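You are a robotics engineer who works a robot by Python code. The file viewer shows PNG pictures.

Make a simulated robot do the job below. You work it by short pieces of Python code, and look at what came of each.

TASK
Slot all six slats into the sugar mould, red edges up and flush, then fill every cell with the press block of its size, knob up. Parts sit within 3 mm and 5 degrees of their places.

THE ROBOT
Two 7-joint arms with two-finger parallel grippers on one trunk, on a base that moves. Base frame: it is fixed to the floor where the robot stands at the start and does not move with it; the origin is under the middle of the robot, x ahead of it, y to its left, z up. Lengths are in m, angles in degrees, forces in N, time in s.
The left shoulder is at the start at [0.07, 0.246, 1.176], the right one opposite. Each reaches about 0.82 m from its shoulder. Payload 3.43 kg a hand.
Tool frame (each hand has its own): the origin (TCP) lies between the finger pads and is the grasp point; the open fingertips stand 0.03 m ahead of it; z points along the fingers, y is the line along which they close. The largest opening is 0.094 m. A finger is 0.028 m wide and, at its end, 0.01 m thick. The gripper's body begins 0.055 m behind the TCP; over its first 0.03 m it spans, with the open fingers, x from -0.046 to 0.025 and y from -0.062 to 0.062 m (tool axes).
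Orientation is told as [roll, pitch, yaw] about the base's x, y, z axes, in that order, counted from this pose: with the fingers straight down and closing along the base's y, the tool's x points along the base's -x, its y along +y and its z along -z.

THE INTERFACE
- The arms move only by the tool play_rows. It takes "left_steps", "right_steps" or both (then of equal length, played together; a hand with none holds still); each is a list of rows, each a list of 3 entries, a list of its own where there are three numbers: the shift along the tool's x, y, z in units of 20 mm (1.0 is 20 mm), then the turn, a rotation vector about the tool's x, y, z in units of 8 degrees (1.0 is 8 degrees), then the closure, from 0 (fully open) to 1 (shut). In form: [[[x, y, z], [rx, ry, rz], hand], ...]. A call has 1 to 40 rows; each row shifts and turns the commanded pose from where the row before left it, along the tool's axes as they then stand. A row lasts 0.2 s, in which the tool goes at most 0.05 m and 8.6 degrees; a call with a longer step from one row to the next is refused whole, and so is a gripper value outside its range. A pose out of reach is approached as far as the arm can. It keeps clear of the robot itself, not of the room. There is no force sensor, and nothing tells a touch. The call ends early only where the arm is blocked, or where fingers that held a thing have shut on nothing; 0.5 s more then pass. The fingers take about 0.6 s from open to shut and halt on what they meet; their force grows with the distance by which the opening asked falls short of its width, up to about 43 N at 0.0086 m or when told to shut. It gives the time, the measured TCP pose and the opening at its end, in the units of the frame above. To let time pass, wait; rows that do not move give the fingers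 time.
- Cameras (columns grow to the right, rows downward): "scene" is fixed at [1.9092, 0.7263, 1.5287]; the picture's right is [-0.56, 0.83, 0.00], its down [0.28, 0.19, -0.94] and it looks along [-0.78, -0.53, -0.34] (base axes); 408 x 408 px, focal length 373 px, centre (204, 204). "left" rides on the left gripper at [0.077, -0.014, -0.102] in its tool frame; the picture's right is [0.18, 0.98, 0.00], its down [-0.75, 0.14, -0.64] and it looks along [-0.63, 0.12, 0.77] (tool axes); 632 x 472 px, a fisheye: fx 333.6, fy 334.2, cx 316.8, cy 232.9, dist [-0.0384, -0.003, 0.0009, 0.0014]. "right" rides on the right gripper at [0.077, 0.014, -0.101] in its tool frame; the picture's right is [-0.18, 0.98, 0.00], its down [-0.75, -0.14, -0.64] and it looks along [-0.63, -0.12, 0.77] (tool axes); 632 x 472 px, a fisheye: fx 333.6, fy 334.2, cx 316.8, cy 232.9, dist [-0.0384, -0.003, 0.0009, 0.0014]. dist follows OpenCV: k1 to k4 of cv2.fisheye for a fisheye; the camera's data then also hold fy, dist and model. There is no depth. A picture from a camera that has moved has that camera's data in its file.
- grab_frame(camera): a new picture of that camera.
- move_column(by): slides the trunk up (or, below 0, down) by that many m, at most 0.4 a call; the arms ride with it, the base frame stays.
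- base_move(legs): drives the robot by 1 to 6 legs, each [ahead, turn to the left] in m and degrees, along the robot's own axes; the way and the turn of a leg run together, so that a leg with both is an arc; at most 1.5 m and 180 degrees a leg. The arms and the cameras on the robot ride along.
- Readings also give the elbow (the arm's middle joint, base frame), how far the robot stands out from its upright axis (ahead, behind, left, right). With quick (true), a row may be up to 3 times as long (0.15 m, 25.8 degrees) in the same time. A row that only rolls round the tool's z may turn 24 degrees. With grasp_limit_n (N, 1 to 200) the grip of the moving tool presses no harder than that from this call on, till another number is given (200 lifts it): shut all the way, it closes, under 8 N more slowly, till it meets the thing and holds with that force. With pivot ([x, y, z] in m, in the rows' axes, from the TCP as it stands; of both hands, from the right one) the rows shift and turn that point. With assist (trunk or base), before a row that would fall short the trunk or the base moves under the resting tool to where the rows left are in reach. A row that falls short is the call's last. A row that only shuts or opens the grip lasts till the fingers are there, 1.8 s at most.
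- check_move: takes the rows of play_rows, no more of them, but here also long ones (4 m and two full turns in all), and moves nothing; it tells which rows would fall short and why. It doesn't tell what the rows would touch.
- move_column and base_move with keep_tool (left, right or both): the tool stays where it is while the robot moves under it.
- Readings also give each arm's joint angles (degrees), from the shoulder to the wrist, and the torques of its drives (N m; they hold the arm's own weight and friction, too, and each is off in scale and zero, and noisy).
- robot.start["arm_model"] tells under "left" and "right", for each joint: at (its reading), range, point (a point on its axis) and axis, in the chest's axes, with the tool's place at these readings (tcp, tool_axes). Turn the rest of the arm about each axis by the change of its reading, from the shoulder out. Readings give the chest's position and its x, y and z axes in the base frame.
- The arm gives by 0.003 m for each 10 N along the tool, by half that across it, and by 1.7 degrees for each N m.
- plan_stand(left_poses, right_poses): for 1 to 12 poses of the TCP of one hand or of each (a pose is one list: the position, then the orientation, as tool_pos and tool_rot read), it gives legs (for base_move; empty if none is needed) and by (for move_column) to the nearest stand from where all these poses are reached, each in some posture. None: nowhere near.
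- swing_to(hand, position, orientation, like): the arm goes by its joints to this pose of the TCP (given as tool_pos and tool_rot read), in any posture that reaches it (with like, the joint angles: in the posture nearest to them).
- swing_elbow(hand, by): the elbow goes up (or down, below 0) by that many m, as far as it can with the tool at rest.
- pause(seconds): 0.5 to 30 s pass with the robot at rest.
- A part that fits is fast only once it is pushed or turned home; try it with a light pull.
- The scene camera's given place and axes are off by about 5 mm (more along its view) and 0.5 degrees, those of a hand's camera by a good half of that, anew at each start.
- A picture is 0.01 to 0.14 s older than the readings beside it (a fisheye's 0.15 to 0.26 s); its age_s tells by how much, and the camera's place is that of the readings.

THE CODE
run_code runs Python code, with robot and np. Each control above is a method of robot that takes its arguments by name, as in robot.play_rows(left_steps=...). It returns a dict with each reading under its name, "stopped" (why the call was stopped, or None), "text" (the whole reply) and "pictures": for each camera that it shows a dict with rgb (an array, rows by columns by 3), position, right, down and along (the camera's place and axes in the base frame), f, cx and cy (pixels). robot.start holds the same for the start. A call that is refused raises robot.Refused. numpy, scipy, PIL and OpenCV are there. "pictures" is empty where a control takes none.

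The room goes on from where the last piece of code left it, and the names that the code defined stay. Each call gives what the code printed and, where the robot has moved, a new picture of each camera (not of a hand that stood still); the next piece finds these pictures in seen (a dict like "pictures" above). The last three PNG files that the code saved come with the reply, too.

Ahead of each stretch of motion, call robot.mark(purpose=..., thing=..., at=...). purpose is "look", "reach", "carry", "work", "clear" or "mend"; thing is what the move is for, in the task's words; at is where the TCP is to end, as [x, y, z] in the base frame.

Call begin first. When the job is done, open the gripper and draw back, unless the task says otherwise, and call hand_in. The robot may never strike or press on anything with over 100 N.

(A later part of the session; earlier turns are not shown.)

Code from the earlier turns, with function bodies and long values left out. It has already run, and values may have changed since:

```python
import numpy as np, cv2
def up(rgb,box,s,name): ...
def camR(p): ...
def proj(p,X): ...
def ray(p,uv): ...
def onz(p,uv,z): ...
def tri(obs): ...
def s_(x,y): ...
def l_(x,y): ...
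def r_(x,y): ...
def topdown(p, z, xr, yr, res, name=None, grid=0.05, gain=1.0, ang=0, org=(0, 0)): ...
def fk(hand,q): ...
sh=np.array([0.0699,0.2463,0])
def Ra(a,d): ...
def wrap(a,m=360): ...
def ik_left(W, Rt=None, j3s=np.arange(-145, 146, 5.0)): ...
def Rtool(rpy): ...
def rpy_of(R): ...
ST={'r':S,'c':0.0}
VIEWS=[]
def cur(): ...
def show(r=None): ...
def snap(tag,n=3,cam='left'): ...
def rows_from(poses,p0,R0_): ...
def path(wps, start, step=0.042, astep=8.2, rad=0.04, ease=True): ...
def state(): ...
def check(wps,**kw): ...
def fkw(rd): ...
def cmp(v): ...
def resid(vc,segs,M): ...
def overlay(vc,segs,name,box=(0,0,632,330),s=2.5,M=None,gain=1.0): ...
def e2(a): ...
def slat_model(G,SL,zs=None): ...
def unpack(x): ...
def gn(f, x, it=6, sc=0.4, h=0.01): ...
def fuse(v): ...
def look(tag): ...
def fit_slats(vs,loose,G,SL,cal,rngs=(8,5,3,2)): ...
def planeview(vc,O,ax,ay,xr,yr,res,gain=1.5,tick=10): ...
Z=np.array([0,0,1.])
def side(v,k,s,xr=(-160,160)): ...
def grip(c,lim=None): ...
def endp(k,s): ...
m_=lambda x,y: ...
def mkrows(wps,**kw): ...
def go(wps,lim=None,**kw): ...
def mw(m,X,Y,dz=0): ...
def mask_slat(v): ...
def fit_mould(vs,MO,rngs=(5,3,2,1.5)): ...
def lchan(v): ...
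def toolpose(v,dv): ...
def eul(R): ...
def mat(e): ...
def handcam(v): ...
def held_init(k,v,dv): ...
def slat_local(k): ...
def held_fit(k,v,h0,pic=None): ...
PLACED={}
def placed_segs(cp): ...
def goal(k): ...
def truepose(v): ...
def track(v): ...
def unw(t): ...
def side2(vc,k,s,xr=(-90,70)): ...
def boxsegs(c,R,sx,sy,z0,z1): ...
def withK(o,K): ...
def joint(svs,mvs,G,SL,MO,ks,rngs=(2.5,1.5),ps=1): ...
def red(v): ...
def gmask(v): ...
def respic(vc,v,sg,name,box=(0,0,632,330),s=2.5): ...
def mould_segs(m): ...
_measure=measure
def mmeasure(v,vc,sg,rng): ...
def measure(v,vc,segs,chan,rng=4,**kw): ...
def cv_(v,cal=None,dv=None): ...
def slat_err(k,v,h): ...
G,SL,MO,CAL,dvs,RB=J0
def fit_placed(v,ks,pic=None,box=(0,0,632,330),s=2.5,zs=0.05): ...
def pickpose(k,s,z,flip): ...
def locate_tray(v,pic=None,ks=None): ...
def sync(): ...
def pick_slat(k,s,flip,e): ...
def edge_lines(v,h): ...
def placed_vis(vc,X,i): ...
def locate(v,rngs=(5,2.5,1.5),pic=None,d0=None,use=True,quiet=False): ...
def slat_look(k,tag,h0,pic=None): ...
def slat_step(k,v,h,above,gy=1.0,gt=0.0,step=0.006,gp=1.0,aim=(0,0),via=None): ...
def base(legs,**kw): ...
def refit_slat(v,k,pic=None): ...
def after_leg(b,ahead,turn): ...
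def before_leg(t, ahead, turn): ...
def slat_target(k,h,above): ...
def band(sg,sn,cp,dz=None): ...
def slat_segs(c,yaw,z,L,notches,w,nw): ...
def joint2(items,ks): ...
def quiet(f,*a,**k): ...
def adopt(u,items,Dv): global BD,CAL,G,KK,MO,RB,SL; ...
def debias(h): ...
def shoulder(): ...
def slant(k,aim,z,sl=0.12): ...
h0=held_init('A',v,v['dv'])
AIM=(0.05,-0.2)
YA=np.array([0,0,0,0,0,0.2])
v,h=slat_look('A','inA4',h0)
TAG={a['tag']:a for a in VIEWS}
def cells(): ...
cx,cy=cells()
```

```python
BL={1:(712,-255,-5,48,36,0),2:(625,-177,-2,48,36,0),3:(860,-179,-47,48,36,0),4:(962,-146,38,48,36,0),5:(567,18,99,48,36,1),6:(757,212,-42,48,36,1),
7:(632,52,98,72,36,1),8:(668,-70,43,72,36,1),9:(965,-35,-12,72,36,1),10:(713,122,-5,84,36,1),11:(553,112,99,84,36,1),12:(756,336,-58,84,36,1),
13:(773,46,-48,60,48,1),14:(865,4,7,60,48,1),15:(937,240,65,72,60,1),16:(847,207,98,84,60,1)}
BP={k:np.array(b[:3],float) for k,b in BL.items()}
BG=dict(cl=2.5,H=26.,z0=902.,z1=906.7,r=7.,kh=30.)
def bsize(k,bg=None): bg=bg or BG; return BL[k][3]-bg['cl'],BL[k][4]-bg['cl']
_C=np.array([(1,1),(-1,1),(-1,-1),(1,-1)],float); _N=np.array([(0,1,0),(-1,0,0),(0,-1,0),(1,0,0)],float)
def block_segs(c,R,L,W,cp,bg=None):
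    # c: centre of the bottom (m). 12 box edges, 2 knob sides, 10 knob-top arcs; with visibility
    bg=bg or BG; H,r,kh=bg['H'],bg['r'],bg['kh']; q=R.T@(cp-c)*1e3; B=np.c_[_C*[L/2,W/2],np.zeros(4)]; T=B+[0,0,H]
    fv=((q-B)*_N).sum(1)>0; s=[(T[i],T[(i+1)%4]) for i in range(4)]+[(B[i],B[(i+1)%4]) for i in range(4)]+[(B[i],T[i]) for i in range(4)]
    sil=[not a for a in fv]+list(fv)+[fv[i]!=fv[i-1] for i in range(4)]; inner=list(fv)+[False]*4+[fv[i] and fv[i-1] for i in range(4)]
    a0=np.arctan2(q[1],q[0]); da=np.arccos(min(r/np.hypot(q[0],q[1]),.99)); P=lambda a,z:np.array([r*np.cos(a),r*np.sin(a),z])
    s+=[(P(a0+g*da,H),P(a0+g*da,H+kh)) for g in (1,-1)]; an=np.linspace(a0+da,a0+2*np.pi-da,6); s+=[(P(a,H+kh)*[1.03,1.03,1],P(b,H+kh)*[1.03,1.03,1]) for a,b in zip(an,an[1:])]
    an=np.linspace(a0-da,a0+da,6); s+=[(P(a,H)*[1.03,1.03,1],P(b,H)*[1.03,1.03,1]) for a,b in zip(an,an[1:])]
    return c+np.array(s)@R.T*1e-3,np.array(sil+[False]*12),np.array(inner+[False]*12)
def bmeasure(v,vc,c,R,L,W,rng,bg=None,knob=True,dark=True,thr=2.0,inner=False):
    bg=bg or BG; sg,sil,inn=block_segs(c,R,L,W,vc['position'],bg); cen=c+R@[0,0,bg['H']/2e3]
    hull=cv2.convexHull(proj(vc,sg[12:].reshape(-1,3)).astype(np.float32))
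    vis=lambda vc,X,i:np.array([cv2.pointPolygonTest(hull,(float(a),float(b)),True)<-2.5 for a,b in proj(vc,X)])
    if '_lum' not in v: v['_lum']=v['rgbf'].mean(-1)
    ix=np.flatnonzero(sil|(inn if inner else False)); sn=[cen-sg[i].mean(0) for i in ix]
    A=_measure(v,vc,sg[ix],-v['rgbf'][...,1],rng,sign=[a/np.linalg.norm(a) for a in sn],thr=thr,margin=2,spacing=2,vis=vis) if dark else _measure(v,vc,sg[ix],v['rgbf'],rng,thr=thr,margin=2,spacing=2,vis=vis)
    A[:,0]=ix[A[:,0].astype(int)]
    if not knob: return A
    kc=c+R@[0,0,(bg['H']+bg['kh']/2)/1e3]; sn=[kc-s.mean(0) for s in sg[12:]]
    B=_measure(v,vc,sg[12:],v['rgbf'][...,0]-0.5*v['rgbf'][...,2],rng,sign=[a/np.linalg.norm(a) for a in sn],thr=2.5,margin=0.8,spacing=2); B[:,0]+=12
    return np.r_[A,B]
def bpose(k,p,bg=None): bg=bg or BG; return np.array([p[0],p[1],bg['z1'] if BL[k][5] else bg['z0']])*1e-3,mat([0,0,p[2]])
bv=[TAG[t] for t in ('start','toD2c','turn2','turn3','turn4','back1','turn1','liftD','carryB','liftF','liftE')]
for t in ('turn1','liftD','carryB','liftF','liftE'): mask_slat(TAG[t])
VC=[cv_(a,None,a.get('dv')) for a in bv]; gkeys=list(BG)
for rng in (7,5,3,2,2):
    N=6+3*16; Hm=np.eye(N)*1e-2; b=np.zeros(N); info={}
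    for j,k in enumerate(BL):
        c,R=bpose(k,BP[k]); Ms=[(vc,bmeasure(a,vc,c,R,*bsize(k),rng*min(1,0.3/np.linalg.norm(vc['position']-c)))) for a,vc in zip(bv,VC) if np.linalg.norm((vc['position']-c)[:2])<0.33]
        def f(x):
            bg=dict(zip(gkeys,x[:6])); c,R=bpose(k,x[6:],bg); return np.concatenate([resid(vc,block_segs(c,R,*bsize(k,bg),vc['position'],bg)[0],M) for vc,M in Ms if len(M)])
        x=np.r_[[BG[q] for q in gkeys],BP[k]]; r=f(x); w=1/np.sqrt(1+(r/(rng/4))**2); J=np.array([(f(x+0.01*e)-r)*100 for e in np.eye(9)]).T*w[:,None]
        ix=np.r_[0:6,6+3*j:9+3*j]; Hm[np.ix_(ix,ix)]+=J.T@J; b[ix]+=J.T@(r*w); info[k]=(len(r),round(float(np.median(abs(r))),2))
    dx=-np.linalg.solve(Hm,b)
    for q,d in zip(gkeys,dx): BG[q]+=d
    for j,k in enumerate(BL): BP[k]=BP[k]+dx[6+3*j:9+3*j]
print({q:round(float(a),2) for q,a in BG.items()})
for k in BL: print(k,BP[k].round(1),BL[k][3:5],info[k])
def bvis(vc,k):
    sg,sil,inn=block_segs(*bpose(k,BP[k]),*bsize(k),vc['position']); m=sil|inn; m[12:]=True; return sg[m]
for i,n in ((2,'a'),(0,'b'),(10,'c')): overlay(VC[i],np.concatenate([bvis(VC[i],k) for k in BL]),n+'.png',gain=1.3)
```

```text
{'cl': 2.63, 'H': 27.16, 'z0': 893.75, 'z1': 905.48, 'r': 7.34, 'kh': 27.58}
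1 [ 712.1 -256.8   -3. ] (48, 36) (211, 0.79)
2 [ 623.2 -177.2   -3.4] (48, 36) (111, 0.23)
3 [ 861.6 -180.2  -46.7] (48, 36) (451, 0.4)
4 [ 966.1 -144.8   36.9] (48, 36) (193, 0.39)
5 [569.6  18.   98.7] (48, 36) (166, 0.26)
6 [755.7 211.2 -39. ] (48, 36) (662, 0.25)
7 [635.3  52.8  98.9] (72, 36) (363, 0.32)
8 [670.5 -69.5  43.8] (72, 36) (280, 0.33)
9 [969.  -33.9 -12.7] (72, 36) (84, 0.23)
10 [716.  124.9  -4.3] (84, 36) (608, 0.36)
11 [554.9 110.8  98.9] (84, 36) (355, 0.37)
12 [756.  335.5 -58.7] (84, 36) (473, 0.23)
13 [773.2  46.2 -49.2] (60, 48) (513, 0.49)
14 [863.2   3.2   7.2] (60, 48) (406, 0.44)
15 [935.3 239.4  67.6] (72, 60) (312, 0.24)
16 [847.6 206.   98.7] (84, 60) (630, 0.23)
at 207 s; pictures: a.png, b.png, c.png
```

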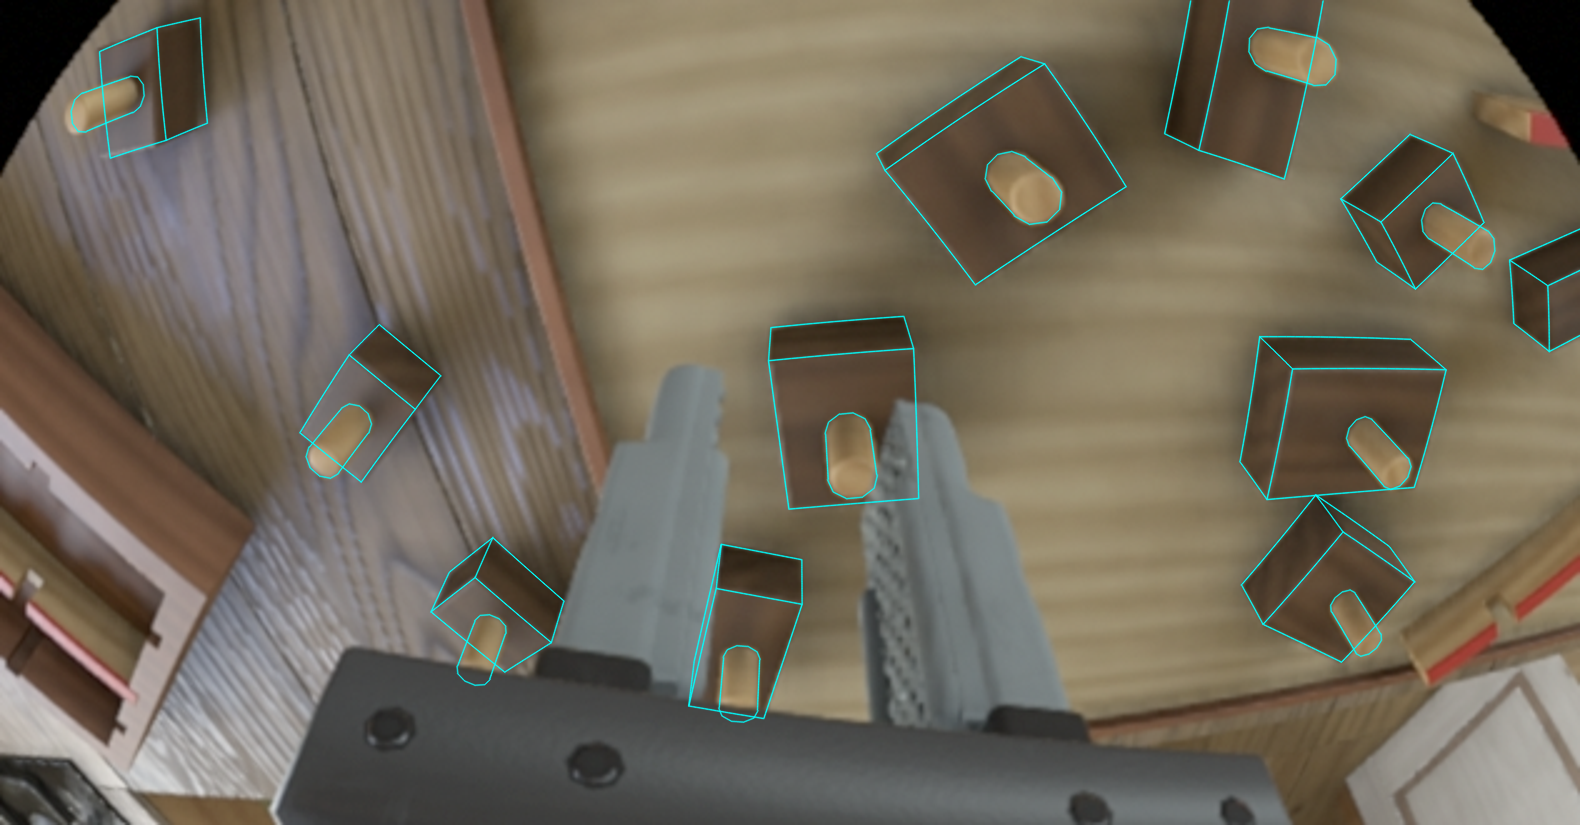

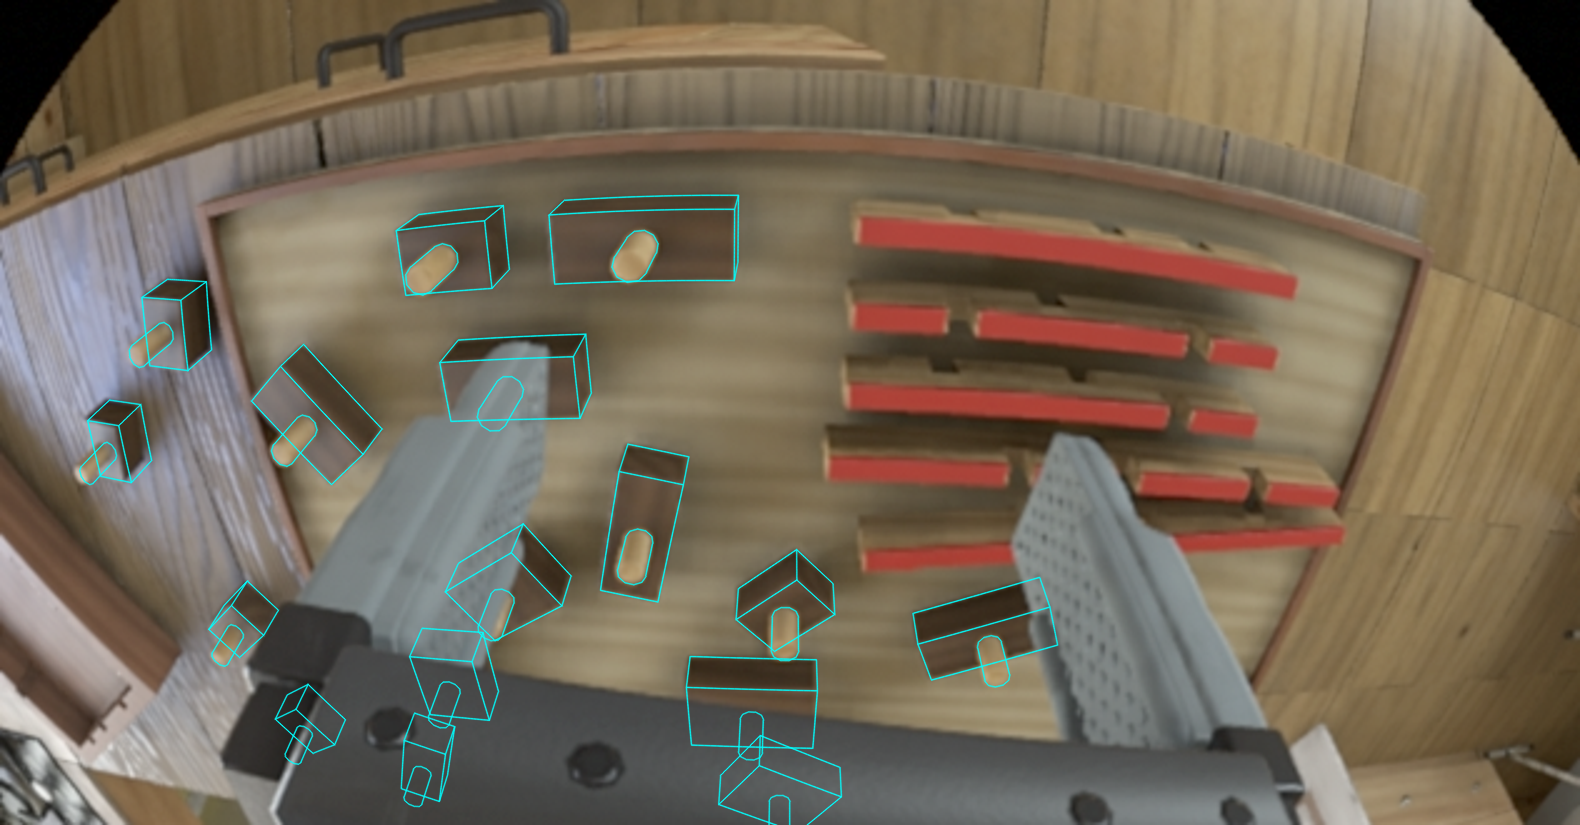

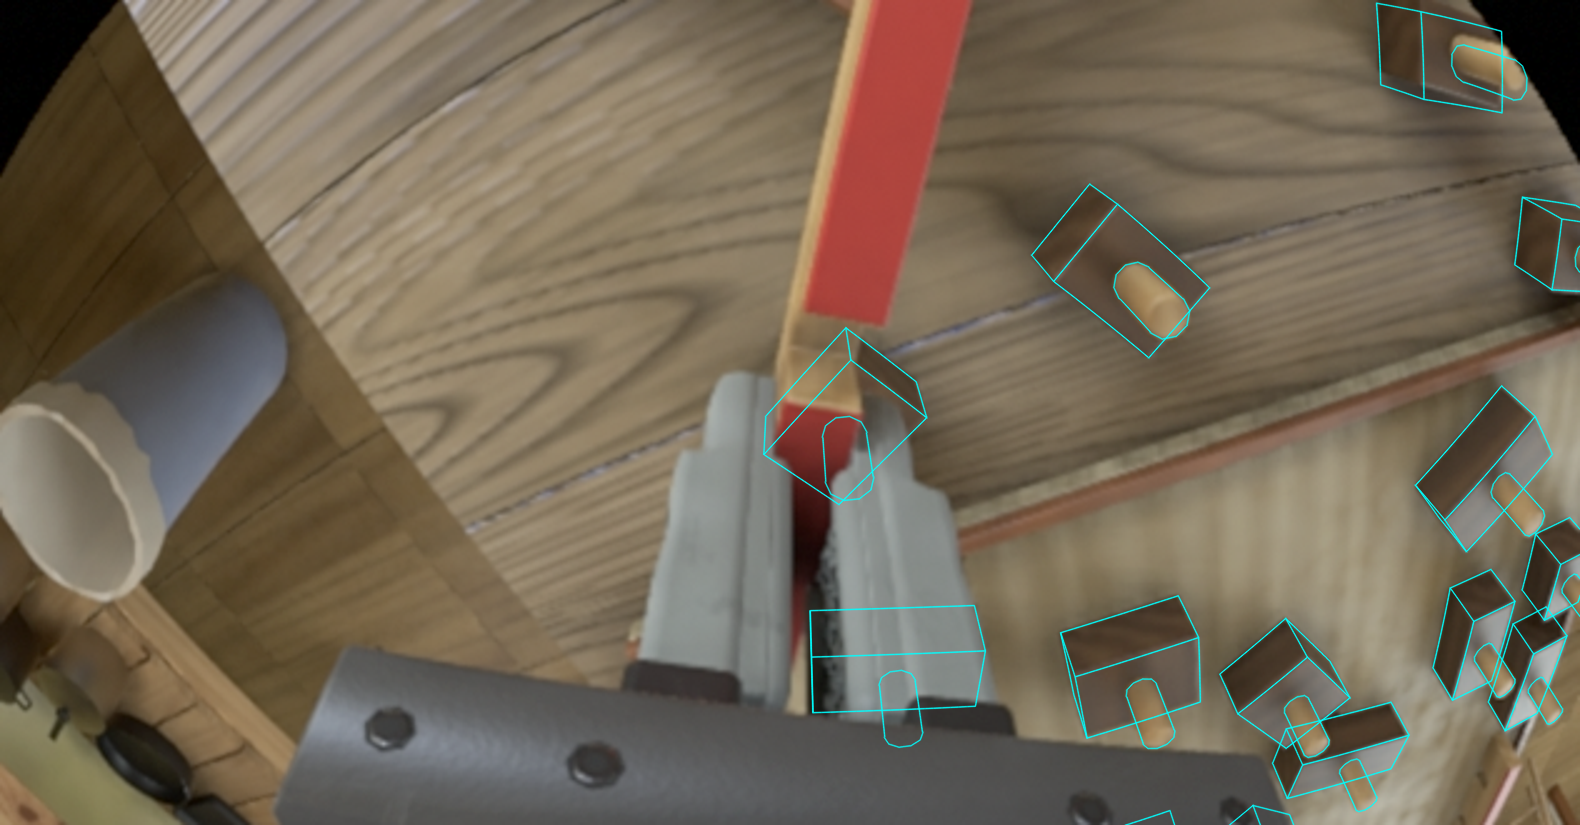

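```python
BG.update(cl=3.0,H=26.,z0=894.7,z1=906.7,r=7.1,kh=28.)
c=ST['cmd']
go([[c[0],c[1],1.015,0,0,c[5],0.68],[0.85,-0.44,1.075,0,0,-48,0.64]],rad=0.02)
v=look('afterA'); locate(v,use=False); fit_placed(v,list(PLACED),'a.png')
sv=dict(PLACED); fit_placed(v,list(PLACED),zs=3); PLACED.update(sv)
CX,CY=cells(); print(CX,CY)
def cellpose(ij,k):
    i,j=ij; long_x=np.diff(CX[i])[0]>np.diff(CY[j])[0]
    assert abs(max(np.diff(CX[i])[0],np.diff(CY[j])[0])-BL[k][3])<2 and abs(min(np.diff(CX[i])[0],np.diff(CY[j])[0])-BL[k][4])<2
    return CX[i].mean(),CY[j].mean(),0 if long_x else 90
PLAN=[(5,(2,3),3,-14),(2,(0,3),-14,-14),(8,(1,3),-14,-14),(11,(3,0),-14,-60),(10,(3,1),-60,-60),(7,(1,0),-60,-60),(9,(1,1),-60,-60),(6,(2,0),-60,-60),(4,(2,1),-60,-60),(3,(0,0),-60,-60),(1,(0,1),-37,-37),(13,(0,2),-37,-37),(14,(2,2),-37,-37),(16,(3,2),-37,-37),(15,(1,2),-37,-37),(12,(3,3),-37,-37)]
shw=lambda hd:np.array([0.225,-0.295,0])+Ra(Z,hd)@sh
for k,ij,h1,h2 in PLAN:
    X,Y,a=cellpose(ij,k); p=mw(MO,X,Y)[:2]-shw(h2)[:2]; q=BP[k][:2]*1e-3-shw(h1)[:2]
    print(k,ij,'pick r %.3f dir %d'%(np.hypot(*q),np.degrees(np.arctan2(q[1],q[0]))),'place r %.3f dir %d'%(np.hypot(*p),np.degrees(np.arctan2(p[1],p[0]))),'turn %d'%wrap(MO['yaw']+a-BP[k][2],180))
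```

```text
t 208.5 stop None pos [0.8483, -0.4444, 1.0771] rot [0.0, -0.3, -48.0] open 0.0339 
 q [134.7, -10.0, -1.5, 64.7, 32.2, -82.5, 7.9] tq [16.36, 3.31, 0.01, -10.31, 0.17, 0.0, -0.02] base [0.2248, -0.2948, -29.0] chest [0.2251, -0.2955, 1.1755]
 rows 4 err mm [-1.7 -4.4  2.1] deg [ 0.  -0.3  0. ]
locate [-0.05 -0.   -0.01  0.43  1.39 -0.25] 645 0 0.09
D off (X,Y,yaw,z) [0.02 0.03 0.07 0.29]
B off (X,Y,yaw,z) [ 0.57  0.84 -0.15  0.27]
F off (X,Y,yaw,z) [ 0.6   0.32 -0.01  0.25]
C off (X,Y,yaw,z) [ 0.28  0.32 -0.09  0.29]
E off (X,Y,yaw,z) [-0.91  0.12 -0.02  0.28]
A off (X,Y,yaw,z) [ 0.53  0.78 -0.15  0.28]
1265 0.19
D off (X,Y,yaw,z) [0.09 0.31 0.07 0.76]
B off (X,Y,yaw,z) [ 0.84  0.78 -0.15 -0.53]
F off (X,Y,yaw,z) [ 0.4   0.09 -0.01 -0.54]
C off (X,Y,yaw,z) [ 0.85  0.49 -0.14  2.45]
E off (X,Y,yaw,z) [-0.86  0.7  -0.02  1.  ]
A off (X,Y,yaw,z) [ 0.39  0.94 -0.16  1.87]
1265 0.16
[[-143.86485377  -95.59647044]
 [ -83.59647044  -11.38712673]
 [   0.61287327   48.58230975]
 [  60.58230975  143.86485377]] [[-102.09007343  -65.73975064]
 [ -53.73975064  -17.71602951]
 [  -5.71602951   54.46385793]
 [  66.46385793  102.09007343]]
5 (2, 3) pick r 0.295 dir 12 place r 0.591 dir -32 turn -57
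2 (0, 3) pick r 0.290 dir -21 place r 0.571 dir -47 turn 45
8 (1, 3) pick r 0.318 dir 0 place r 0.577 dir -39 turn -2
11 (3, 0) pick r 0.273 dir 42 place r 0.594 dir -23 turn -57
10 (3, 1) pick r 0.432 dir 55 place r 0.551 dir -21 turn 46
7 (1, 0) pick r 0.328 dir 60 place r 0.548 dir -37 turn -57
9 (1, 1) pick r 0.534 dir 21 place r 0.501 dir -36 turn 54
6 (2, 0) pick r 0.526 dir 57 place r 0.566 dir -30 turn 80
4 (2, 1) pick r 0.501 dir 10 place r 0.520 dir -28 turn 4
3 (0, 0) pick r 0.392 dir 7 place r 0.540 dir -45 turn 88
1 (0, 1) pick r 0.306 dir -22 place r 0.589 dir -48 turn 44
13 (0, 2) pick r 0.391 dir 28 place r 0.529 dir -48 turn 0
14 (2, 2) pick r 0.457 dir 18 place r 0.548 dir -33 turn -55
16 (3, 2) pick r 0.543 dir 39 place r 0.574 dir -25 turn -56
15 (1, 2) pick r 0.633 dir 36 place r 0.534 dir -40 turn -25
12 (3, 3) pick r 0.577 dir 55 place r 0.519 dir -22 turn -79
at 209 s; pictures: scene, left, a.png
```

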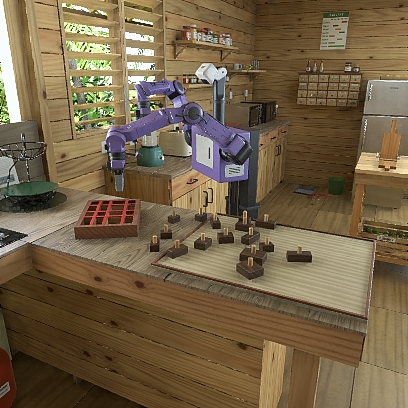

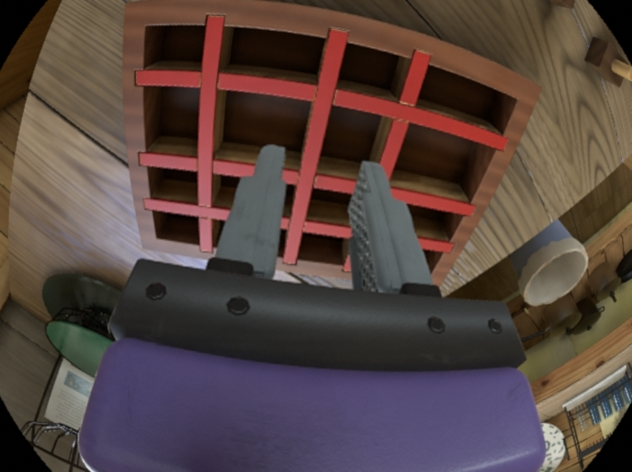

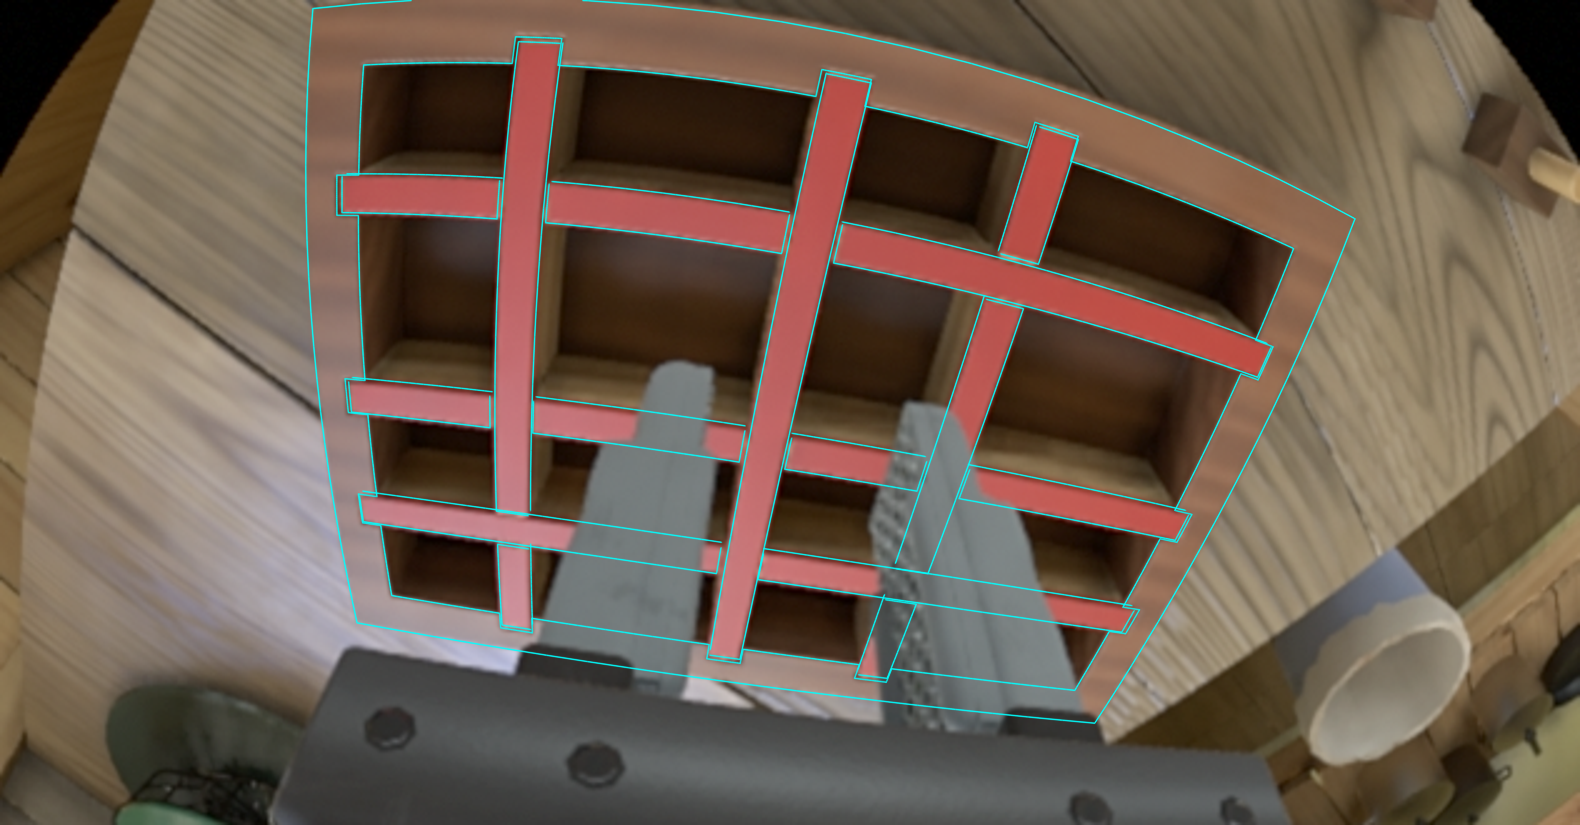

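```python
def flush(k,vs):
    x=np.array(PLACED[k],float); x=np.r_[x,0]; xi=x.copy(); a,b=slat_local(k); VCs=[cv_(q,None,q['dv']) for q in vs]
    def sg(x,vc): R=mat([0,x[4],MO['yaw']+x[2]]); return band(a@R.T+mw(MO,x[0],x[1],x[3]),b@R.T,vc['position']),b@R.T
    for rng in (3,2):
        Ms=[_measure(q,vc,sg(x,vc)[0],red(q),rng,sign=sg(x,vc)[1],thr=8,margin=2,spacing=2) for q,vc in zip(vs,VCs)]
        x,d,sd=gn(lambda x:(np.concatenate([resid(vc,sg(x,vc)[0],M) for vc,M in zip(VCs,Ms)]),(x-xi)/3),x,sc=0.3)
    print(k,'X,Y,yaw,z,pitch',(x-np.r_[goal(k),0,0]).round(2),'sd z',sd[3].round(2)); return x
for k in 'DBFCE': flush(k,[TAG['afterE'],TAG['overA'],TAG['inA4'],v])
KD=17.  # grip depth on the knob
def btcp(k,above=0): return (BG['z1'] if BL[k][5] else BG['z0'])*1e-3+(BG['H']+BG['kh']-KD+30+above)*1e-3
OPEN=0.64; DONE={}
def choose_yaw(k,ij,dh=0,extra=0):
    X,Y,a=cellpose(ij,k); s=shoulder(); b=np.array(ST['r']['chest position']); s2=b+Ra(Z,dh)@(s-b); ang=lambda d:np.degrees(np.arctan2(d[1],d[0]))
    d1=ang(BP[k][:2]*1e-3-s[:2]); d2=ang(mw(MO,X,Y)-s2); best=None
    for py in MO['yaw']+np.array([-180,-90,0]):
        for n in (-1,0,1):
            tr=wrap(MO['yaw']+a-BP[k][2],180)+180*n; y=py-tr
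            if not(-140<y-d1<125 and -125<py-d2<110): continue
            cost=max(abs(y-ST['cmd'][5]),60)+0.2*abs(y-ST['cmd'][5])+abs(tr-dh)+(0 if abs(py+48)<5 else 25)
            if best is None or cost<best[0]: best=(cost,y,py)
    return best[1],best[2]
def fit_block(v,k,pic=None):
    vc=cv_(v); x=BP[k].copy(); xi=x.copy()
    for rng in (8,4,2):
        M=bmeasure(v,vc,*bpose(k,x),*bsize(k),rng)
        x,d,sd=gn(lambda x:(resid(vc,block_segs(*bpose(k,x),*bsize(k),vc['position'])[0],M),(x-xi)/3),x,sc=0.4)
    print('block',k,'shift',(x-xi).round(2),len(M),np.median(abs(d)).round(2)); BP[k]=x
    if pic: overlay(vc,bvis(vc,k),pic,box=(200,60,460,280),s=3.5,gain=1.5,M=M)
def reach_block(k,ij,dh=0,pitch=0,yaw=None):
    y,py=choose_yaw(k,ij,dh) if yaw is None else yaw; c=ST['cmd']; ST['job']=dict(k=k,ij=ij,y=y,py=py,pitch=pitch)
    t=grasp_pose(); robot.mark(purpose='reach',thing='press block %d x %d mm'%BL[k][3:5],at=list(t[:3]))
    t0=t.copy(); t[2]+=0.030; t1=t.copy(); t1[2]=max(1.035,t[2]+0.02)
    w=([[c[0],c[1],1.035,c[3],c[4],c[5],ST['c']]] if c[2]<1.02 else [])+[list(t1)+[OPEN],list(t)+[OPEN]]
    r=check(w+[list(t0)+[OPEN]],rad=0.028,step=0.047); assert 'every row' in r['text']
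    go(w,rad=0.028,step=0.047); v=look('aboveK%d'%k); v['dv']=np.zeros(6); fit_block(v,k,'a.png'); return v
def grasp_pose():
    J=ST['job']; k=J['k']; U=mat([0,J['pitch'],J['y']]); p=np.r_[BP[k][:2]*1e-3,btcp(k)-0.022]+U@np.array([0,-0.0004,0.022]); return np.r_[p,0,J['pitch'],J['y']]
robot.mark(purpose='reach',thing='press block 48 x 36 mm',at=[BP[5][0]/1e3,BP[5][1]/1e3,btcp(5)])
base([[0,32]]); v=reach_block(5,(2,3),dh=-17); print(ST['job']); e=track(v)
```

```text
D X,Y,yaw,z,pitch [ 0.38 -0.02  0.1   0.22 -0.06] sd z 0.07
B X,Y,yaw,z,pitch [ 0.61  0.67 -0.29 -0.06  0.35] sd z 0.22
F X,Y,yaw,z,pitch [ 0.67  0.32 -0.05  0.28  0.01] sd z 0.05
C X,Y,yaw,z,pitch [ 0.28  0.46 -0.02  0.34  0.41] sd z 0.12
E X,Y,yaw,z,pitch [-0.42 -0.02 -0.15  0.14  0.06] sd z 0.09
t 211.4 stop None pos [0.8333, -0.0914, 1.0759] rot [0.1, -0.1, -16.1] open 0.0339 
 q [134.6, -10.0, -1.4, 64.5, 32.1, -82.6, 8.0] tq [16.92, 3.07, -0.32, -9.84, 0.16, 0.11, -0.17] base [0.2216, -0.2959, 3.1] chest [0.225, -0.2947, 1.1755]
 edge clearance 0.3177525804452916 [0.674, 0.272, 0.31, 0.456]
9 rows: every row is in reach
t 213.6 stop None pos [0.5698, 0.0184, 1.0046] rot [0.0, 0.0, 8.7] open 0.0339 
 q [166.4, -14.0, -14.1, 135.5, 39.1, -43.6, -16.4] tq [8.37, 0.93, -0.86, -6.62, 0.07, 0.15, -0.04] base [0.2217, -0.2959, 3.1] chest [0.2253, -0.2947, 1.176]
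 rows 8 err mm [0.1 0.8 0.9] deg [ 0.    0.   -0.04]
block 5 shift [-0.01 -0.69  0.42] 154 0.5
{'k': 5, 'ij': (2, 3), 'y': np.float64(8.73959865027473), 'py': np.float64(-48.262323327707534), 'pitch': 0}
true-cmd [-1.36 -1.33  1.23] [ 0.07 -0.06 -0.05]
at 214 s; pictures: scene, right, left, a.png
```

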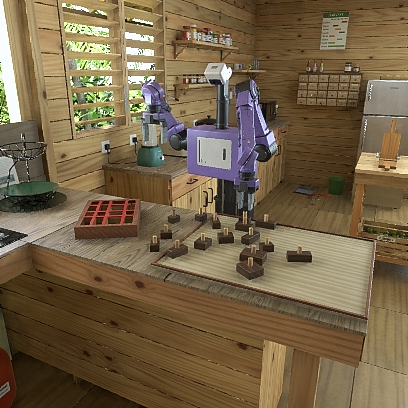

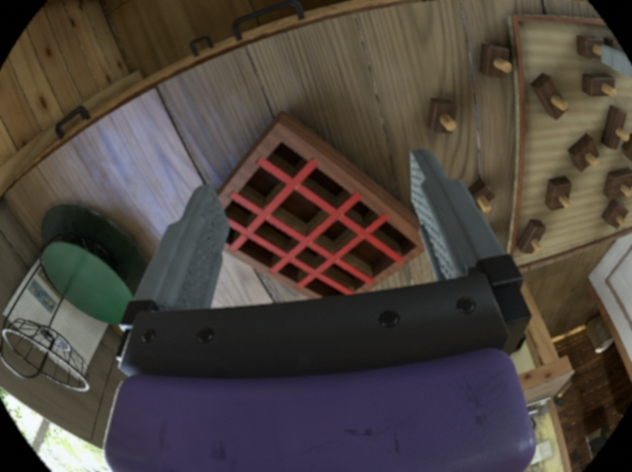

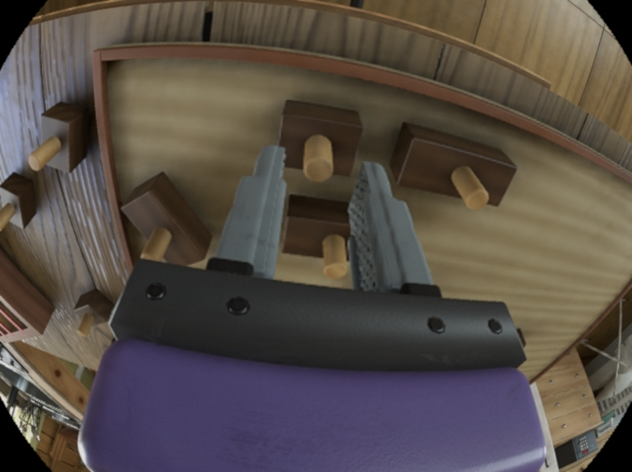

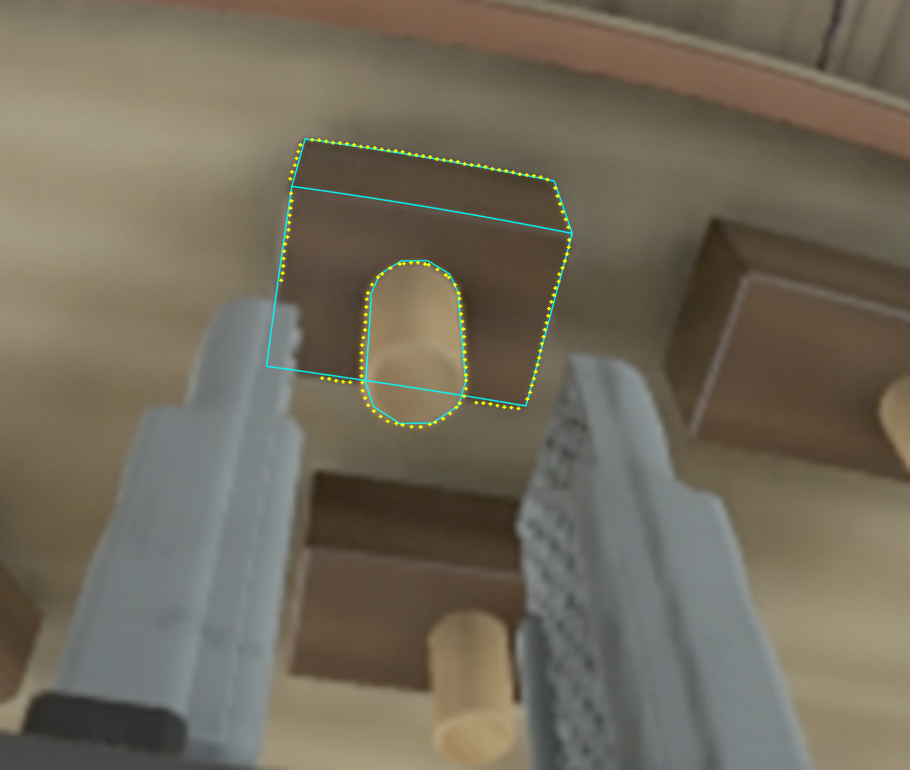

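```python
def grab_block(v):
    e=quiet(track,v); t=grasp_pose(); t[:3]-=e[:3]
    go([list(t)+[OPEN]],step=0.014); grip(1,lim=25)
    return look('gripK%d'%ST['job']['k'])
va=v; vg=grab_block(v)
def refine_bg(pairs):
    gk2=['cl','H','r','kh']; x=np.r_[[BG[q] for q in gk2],np.concatenate([np.r_[BP[k],0] for _,k in pairs])]; xi=x.copy()
    def U(x,i):
        bg=dict(BG,**dict(zip(gk2,x[:4]))); k=pairs[i][1]; c,R=bpose(k,x[4+4*i:7+4*i],bg); return c+Z*x[7+4*i]*1e-3,R,*bsize(k,bg),bg
    VCs=[cv_(a) for a,_ in pairs]
    for rng in (6,3,2):
        Ms=[bmeasure(a,VCs[i],*U(x,i)[:4],rng,bg=U(x,i)[4]) for i,(a,k) in enumerate(pairs)]
        x,d,sd=gn(lambda x:(np.concatenate([resid(VCs[i],block_segs(*U(x,i)[:4],VCs[i]['position'],U(x,i)[4])[0],M) for i,M in enumerate(Ms)]),(x-xi)/np.r_[[3]*4,[2,2,2,.7]*len(pairs)]),x)
    print(dict(zip(gk2,x[:4].round(2))),sd[:4].round(2),np.median(abs(d)).round(2),(x-xi)[4:].reshape(-1,4).round(2)); return dict(zip(gk2,x[:4]))
BG.update(refine_bg([(va,5),(vg,5),(va,11),(vg,11),(va,8),(TAG['gripD'],12),(TAG['back1'],12),(TAG['turn2'],13),(TAG['turn2'],14)]))
fit_block(vg,5,'a.png')
```

```text
t 215.3 stop None pos [0.5707, 0.0192, 0.9737] rot [0.0, 0.0, 8.7] open 0.0339 
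 q [160.5, -11.4, -13.3, 135.0, 38.7, -36.5, -19.6] tq [9.05, 0.79, -1.24, -6.38, 0.15, 0.2, -0.07] base [0.2216, -0.2959, 3.1] chest [0.225, -0.2952, 1.1759]
 rows 4 err mm [-0.3  0.9  1.2] deg [ 0.    0.   -0.04]
t 216.3 stop None pos [0.571, 0.0192, 0.9735] rot [0.1, 0.0, 8.7] open 0.0136 
 q [160.5, -11.4, -13.3, 134.9, 38.7, -36.5, -19.5] tq [9.58, -0.37, -0.78, -5.85, 0.22, -0.04, -0.02] base [0.2216, -0.2959, 3.1] chest [0.225, -0.2952, 1.1759]
{'cl': np.float64(2.9), 'H': np.float64(27.46), 'r': np.float64(7.47), 'kh': np.float64(26.92)} [0.07 0.12 0.03 0.12] 0.18 [[ 0.07 -0.31  0.05 -0.17]
 [ 0.26  1.47  0.29 -0.3 ]
 [ 0.09 -1.46  0.37 -0.5 ]
 [ 0.06 -0.13  0.37 -0.56]
 [-1.06 -0.44 -0.7   0.12]
 [-0.67 -0.67 -0.09 -0.74]
 [-0.5   1.06 -0.02 -0.39]
 [-0.26  0.19 -0.04 -0.06]
 [-0.3   0.49  0.71 -0.85]]
block 5 shift [0.17 1.42 0.28] 98 0.17
at 217 s; pictures: scene, left, a.png
```

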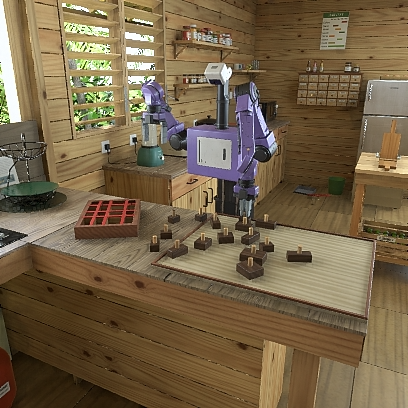

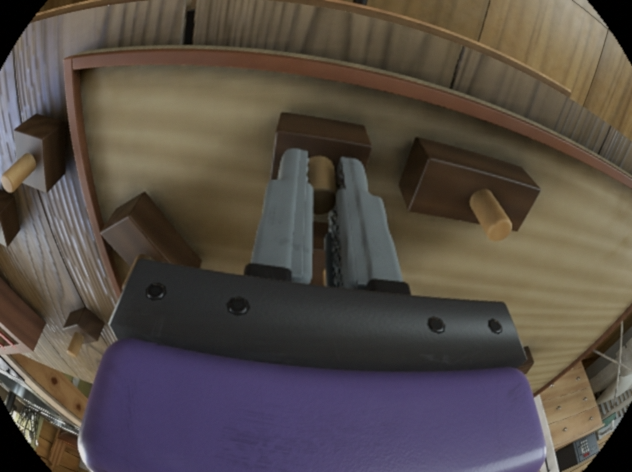

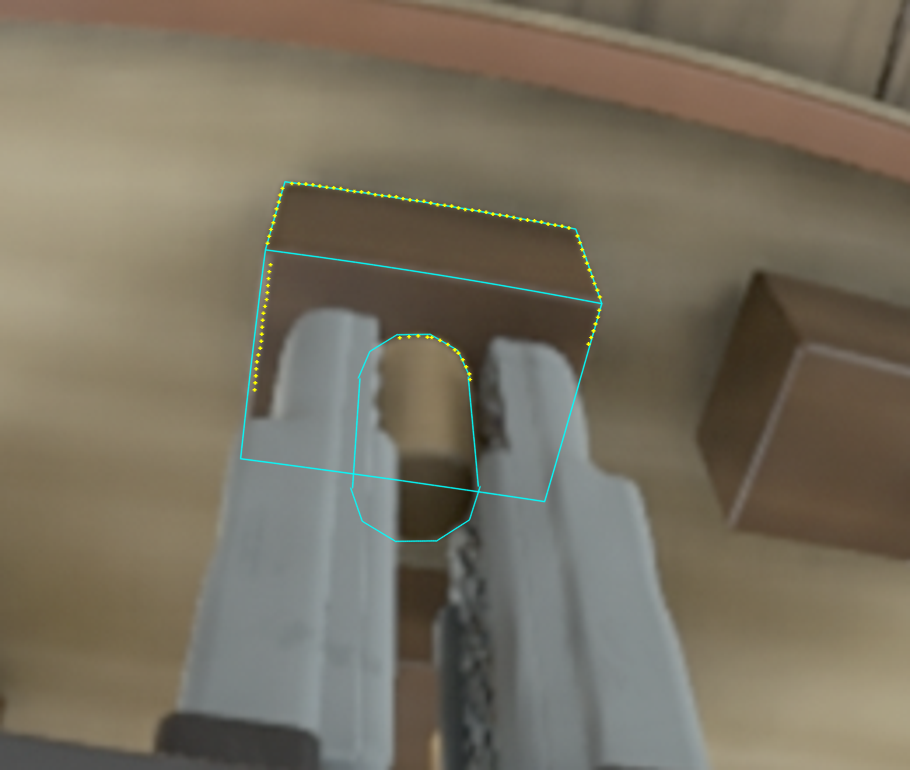

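```python
BG['z1']=906.3; BG['z0']=894.3
def inhand(v):
    J=ST['job']; k=J['k']; c,R=bpose(k,BP[k]); p,U=toolpose(v,np.zeros(6)); J['hp']=U.T@(c-p); J['hR']=mat([0,-eul(U)[1],0])@mat([0,0,BP[k][2]-eul(U)[2]])
    print('in hand',(J['hp']*1e3).round(2),eul(J['hR']).round(2),'open',ST['r']['left_opening'])
def cellR():
    J=ST['job']; X,Y,a=cellpose(J['ij'],J['k']); y0=J['py']+eul(J['hR'])[2]; return X,Y,mat([0,0,y0+wrap(MO['yaw']+a-y0,180)])
def block_target(above):
    J=ST['job']; X,Y,Rg=cellR(); U=Rg@J['hR'].T; t=np.r_[mw(MO,X,Y,above)-U@J['hp'],eul(U)]; t[5]=J['py']+wrap(t[5]-J['py']); return t
def carry_block(dh=0,above=14):
    J=ST['job']; robot.mark(purpose='carry',thing='press block %d x %d mm into its cell'%BL[J['k']][3:5],at=list(block_target(-34)[:3]))
    c=ST['cmd']; t1=block_target(48); t=block_target(above); up_=[c[0],c[1],t1[2],c[3],c[4],c[5],1]
    if dh:
        q=before_leg(t1,0,dh); q[5]=t1[5]-dh; w=[up_,list(q)+[1]]; assert 'every row' in check(w,rad=0.025,step=0.047)['text']
        go(w,rad=0.025,step=0.047); base([[0,dh]]); go([list(t)+[1]],step=0.02)
    else:
        w=[up_,list(t1)+[1],list(t)+[1]]; assert 'every row' in check(w+[list(block_target(-34))+[1]],rad=0.022,step=0.047)['text']; go(w,rad=0.022,step=0.047)
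def mask_block(v):
    J=ST['job']; oc=cv_(handcam(v)); m=gmask(v).astype(np.uint8); m2=np.zeros_like(m)
    cv2.fillConvexPoly(m2,cv2.convexHull(np.int32(proj(oc,block_segs(J['hp'],J['hR'],*bsize(J['k']),oc['position'])[0].reshape(-1,3)))),1)
    cv2.fillPoly(m2,[np.array([(300,150),(350,160),(345,290),(295,290)])],1); v['_m']=(m|cv2.dilate(m2,np.ones((7,7))))>0; mask_knobs(v)
def mask_knobs(v):
    vc=cv_(v); m=gmask(v).astype(np.uint8); m2=np.zeros_like(m)
    for k,(X,Y,a) in DONE.items():
        uv=proj(vc,block_segs(mw(MO,X,Y,-34),np.eye(3),1,1,vc['position'])[0][12:].reshape(-1,3)); cv2.fillConvexPoly(m2,cv2.convexHull(np.int32(uv)),1)
    v['_m']=(m|cv2.dilate(m2,np.ones((11,11))))>0
def block_err(v,pr=True):
    J=ST['job']; X,Y,Rg=cellR(); p,U=toolpose(v,v['dv']); Rm=mat([0,0,MO['yaw']]); d=(p+U@J['hp']-mw(MO,X,Y))*1e3; rp=eul(Rg.T@U@J['hR'])
    if pr: print('block off cell (X,Y,above rim)',(Rm.T@d).round(2),'rpy',rp.round(2))
    return d,rp
def block_look(tag,pic='b.png'):
    J=ST['job']; v=look(tag+str(J['k'])); mask_block(v); locate(v,rngs=(6,3,1.5)); block_err(v)
    if pic:
        vc=cv_(v,None,v['dv']); p,U=toolpose(v,v['dv']); sg,sil,inn=block_segs(p+U@J['hp'],U@J['hR'],*bsize(J['k']),vc['position'])
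        overlay(vc,np.r_[sg[sil|inn],placed_segs(vc['position'])[0],mould_segs(MO)],pic,box=(160,20,500,280),s=3,gain=1.7)
    return v
def block_step(v,above,gp=1.,gy=1.,via=None,step=0.005):
    d,rp=block_err(v,False); t=ST['cmd'].copy(); t[:2]-=gp*d[:2]*1e-3; t[2]+=(above-d[2])*1e-3; t[5]-=gy*rp[2]; t[6]=1; w=[list(t)]
    if via is not None: t1=t.copy(); t1[2]+=(via-above)*1e-3; w=[list(t1)]+w
    go(w,step=step)
inhand(vg); carry_block(dh=-17); v=block_look('hoverK')
```

```text
in hand [ -1.29  -0.05 -67.16] [ 0.02 -0.   90.75] open 0.0135
11 rows: every row is in reach
t 221.9 stop None pos [0.8505, -0.2056, 1.0646] rot [0.1, -0.4, -32.1] open 0.0135 
 q [111.2, 3.8, 60.0, 47.8, -23.6, -102.1, 33.6] tq [18.88, 1.82, 6.51, -5.8, 0.15, 0.12, -0.14] base [0.2216, -0.2959, 3.1] chest [0.225, -0.2951, 1.1752]
 rows 11 err mm [-0.9  1.6  1.1] deg [ 0.1  -0.38 -0.09]
t 223.4 stop None pos [0.8483, -0.3943, 1.0633] rot [-0.1, -0.2, -49.4] open 0.0135 
 q [111.2, 3.6, 59.8, 47.6, -23.3, -102.3, 33.6] tq [18.29, 2.09, 6.88, -5.91, 0.19, 0.11, -0.12] base [0.2277, -0.2981, -14.3] chest [0.2253, -0.2952, 1.1748]
 edge clearance 0.3120718373907498 [0.686, 0.272, 0.32, 0.455]
t 224.4 stop None pos [0.8509, -0.3972, 1.0294] rot [0.0, -0.2, -48.8] open 0.0135 
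 q [108.6, 3.2, 58.0, 48.0, -25.6, -97.7, 32.1] tq [18.31, 2.92, 6.38, -6.09, 0.07, 0.11, -0.09] base [0.2277, -0.2981, -14.3] chest [0.2248, -0.2954, 1.1763]
 rows 2 err mm [ 1.  -2.  -0.1] deg [ 0.   -0.18  0.21]
locate [-0.03  0.04 -0.05  0.11  0.1  -0.38] 527 537 0.14
block off cell (X,Y,above rim) [-0.23 -1.87 12.93] rpy [-0.07  0.04  0.22]
at 225 s; pictures: scene, right, left, b.png
```

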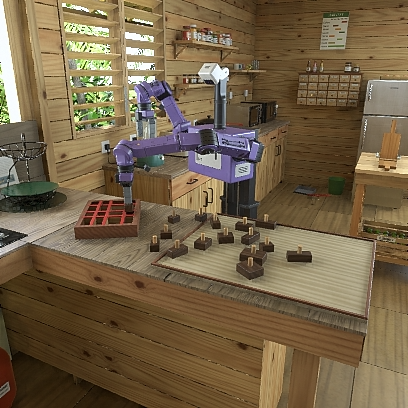

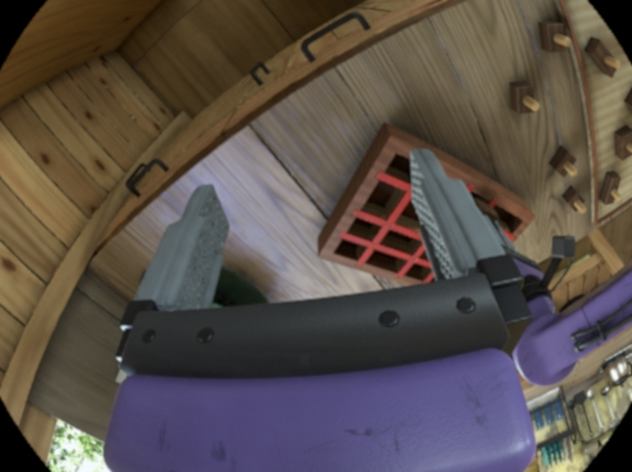

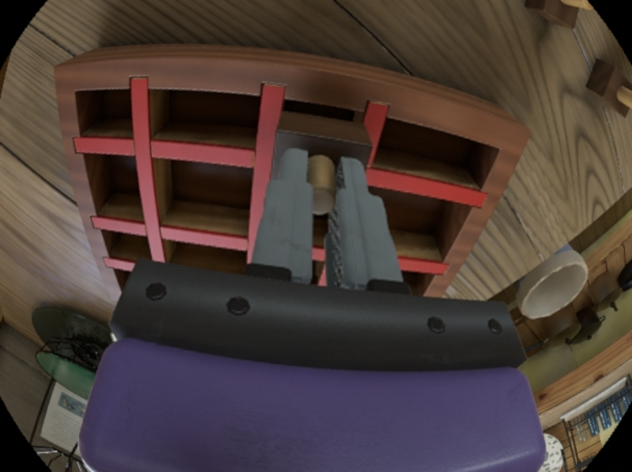

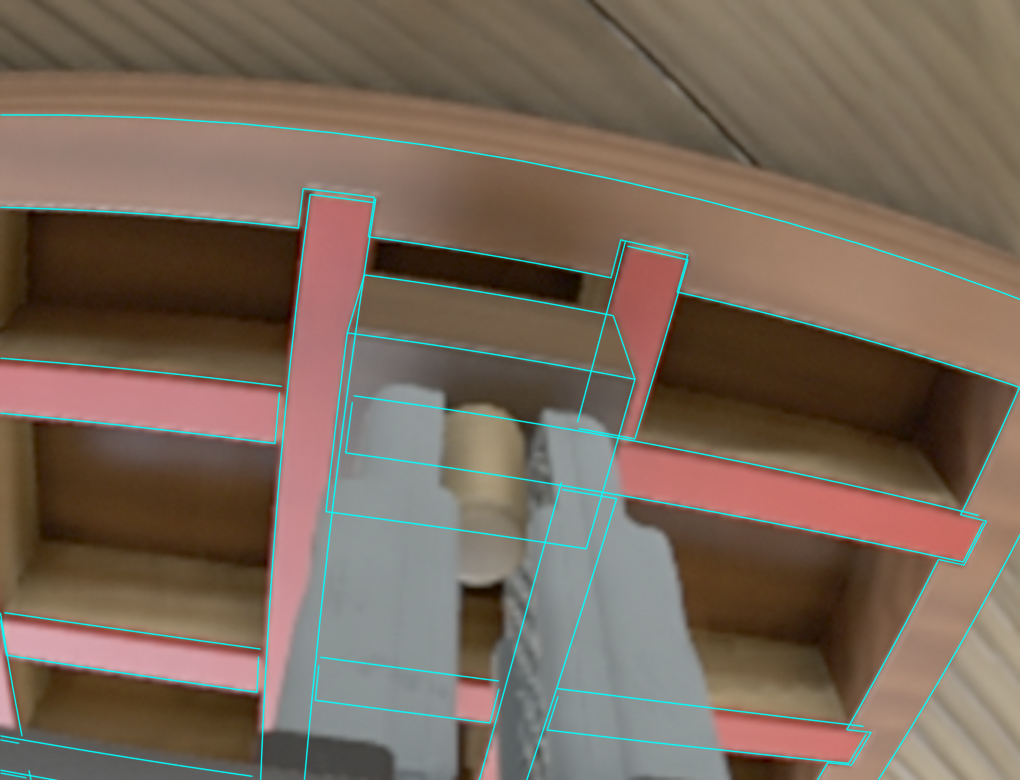

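```python
block_step(v,-3.5,gp=0.85,gy=0.6,via=5); v=block_look('inK')
```

```text
t 226.3 stop None pos [0.8499, -0.3943, 1.014] rot [0.0, -0.2, -48.8] open 0.0135 
 q [107.8, 3.8, 57.1, 49.7, -26.9, -95.0, 31.5] tq [18.4, 1.15, 6.79, -6.65, 0.19, 0.09, -0.14] base [0.2277, -0.2981, -14.3] chest [0.2251, -0.2952, 1.1762]
 rows 5 err mm [ 0.9 -0.4  0.9] deg [ 0.   -0.18  0.34]
locate [-0.01  0.09 -0.01  0.14 -0.45 -1.11] 484 519 0.15
block off cell (X,Y,above rim) [-0.62  0.13 -2.79] rpy [-0.07  0.04  0.24]
at 227 s; pictures: scene, left, b.png
```

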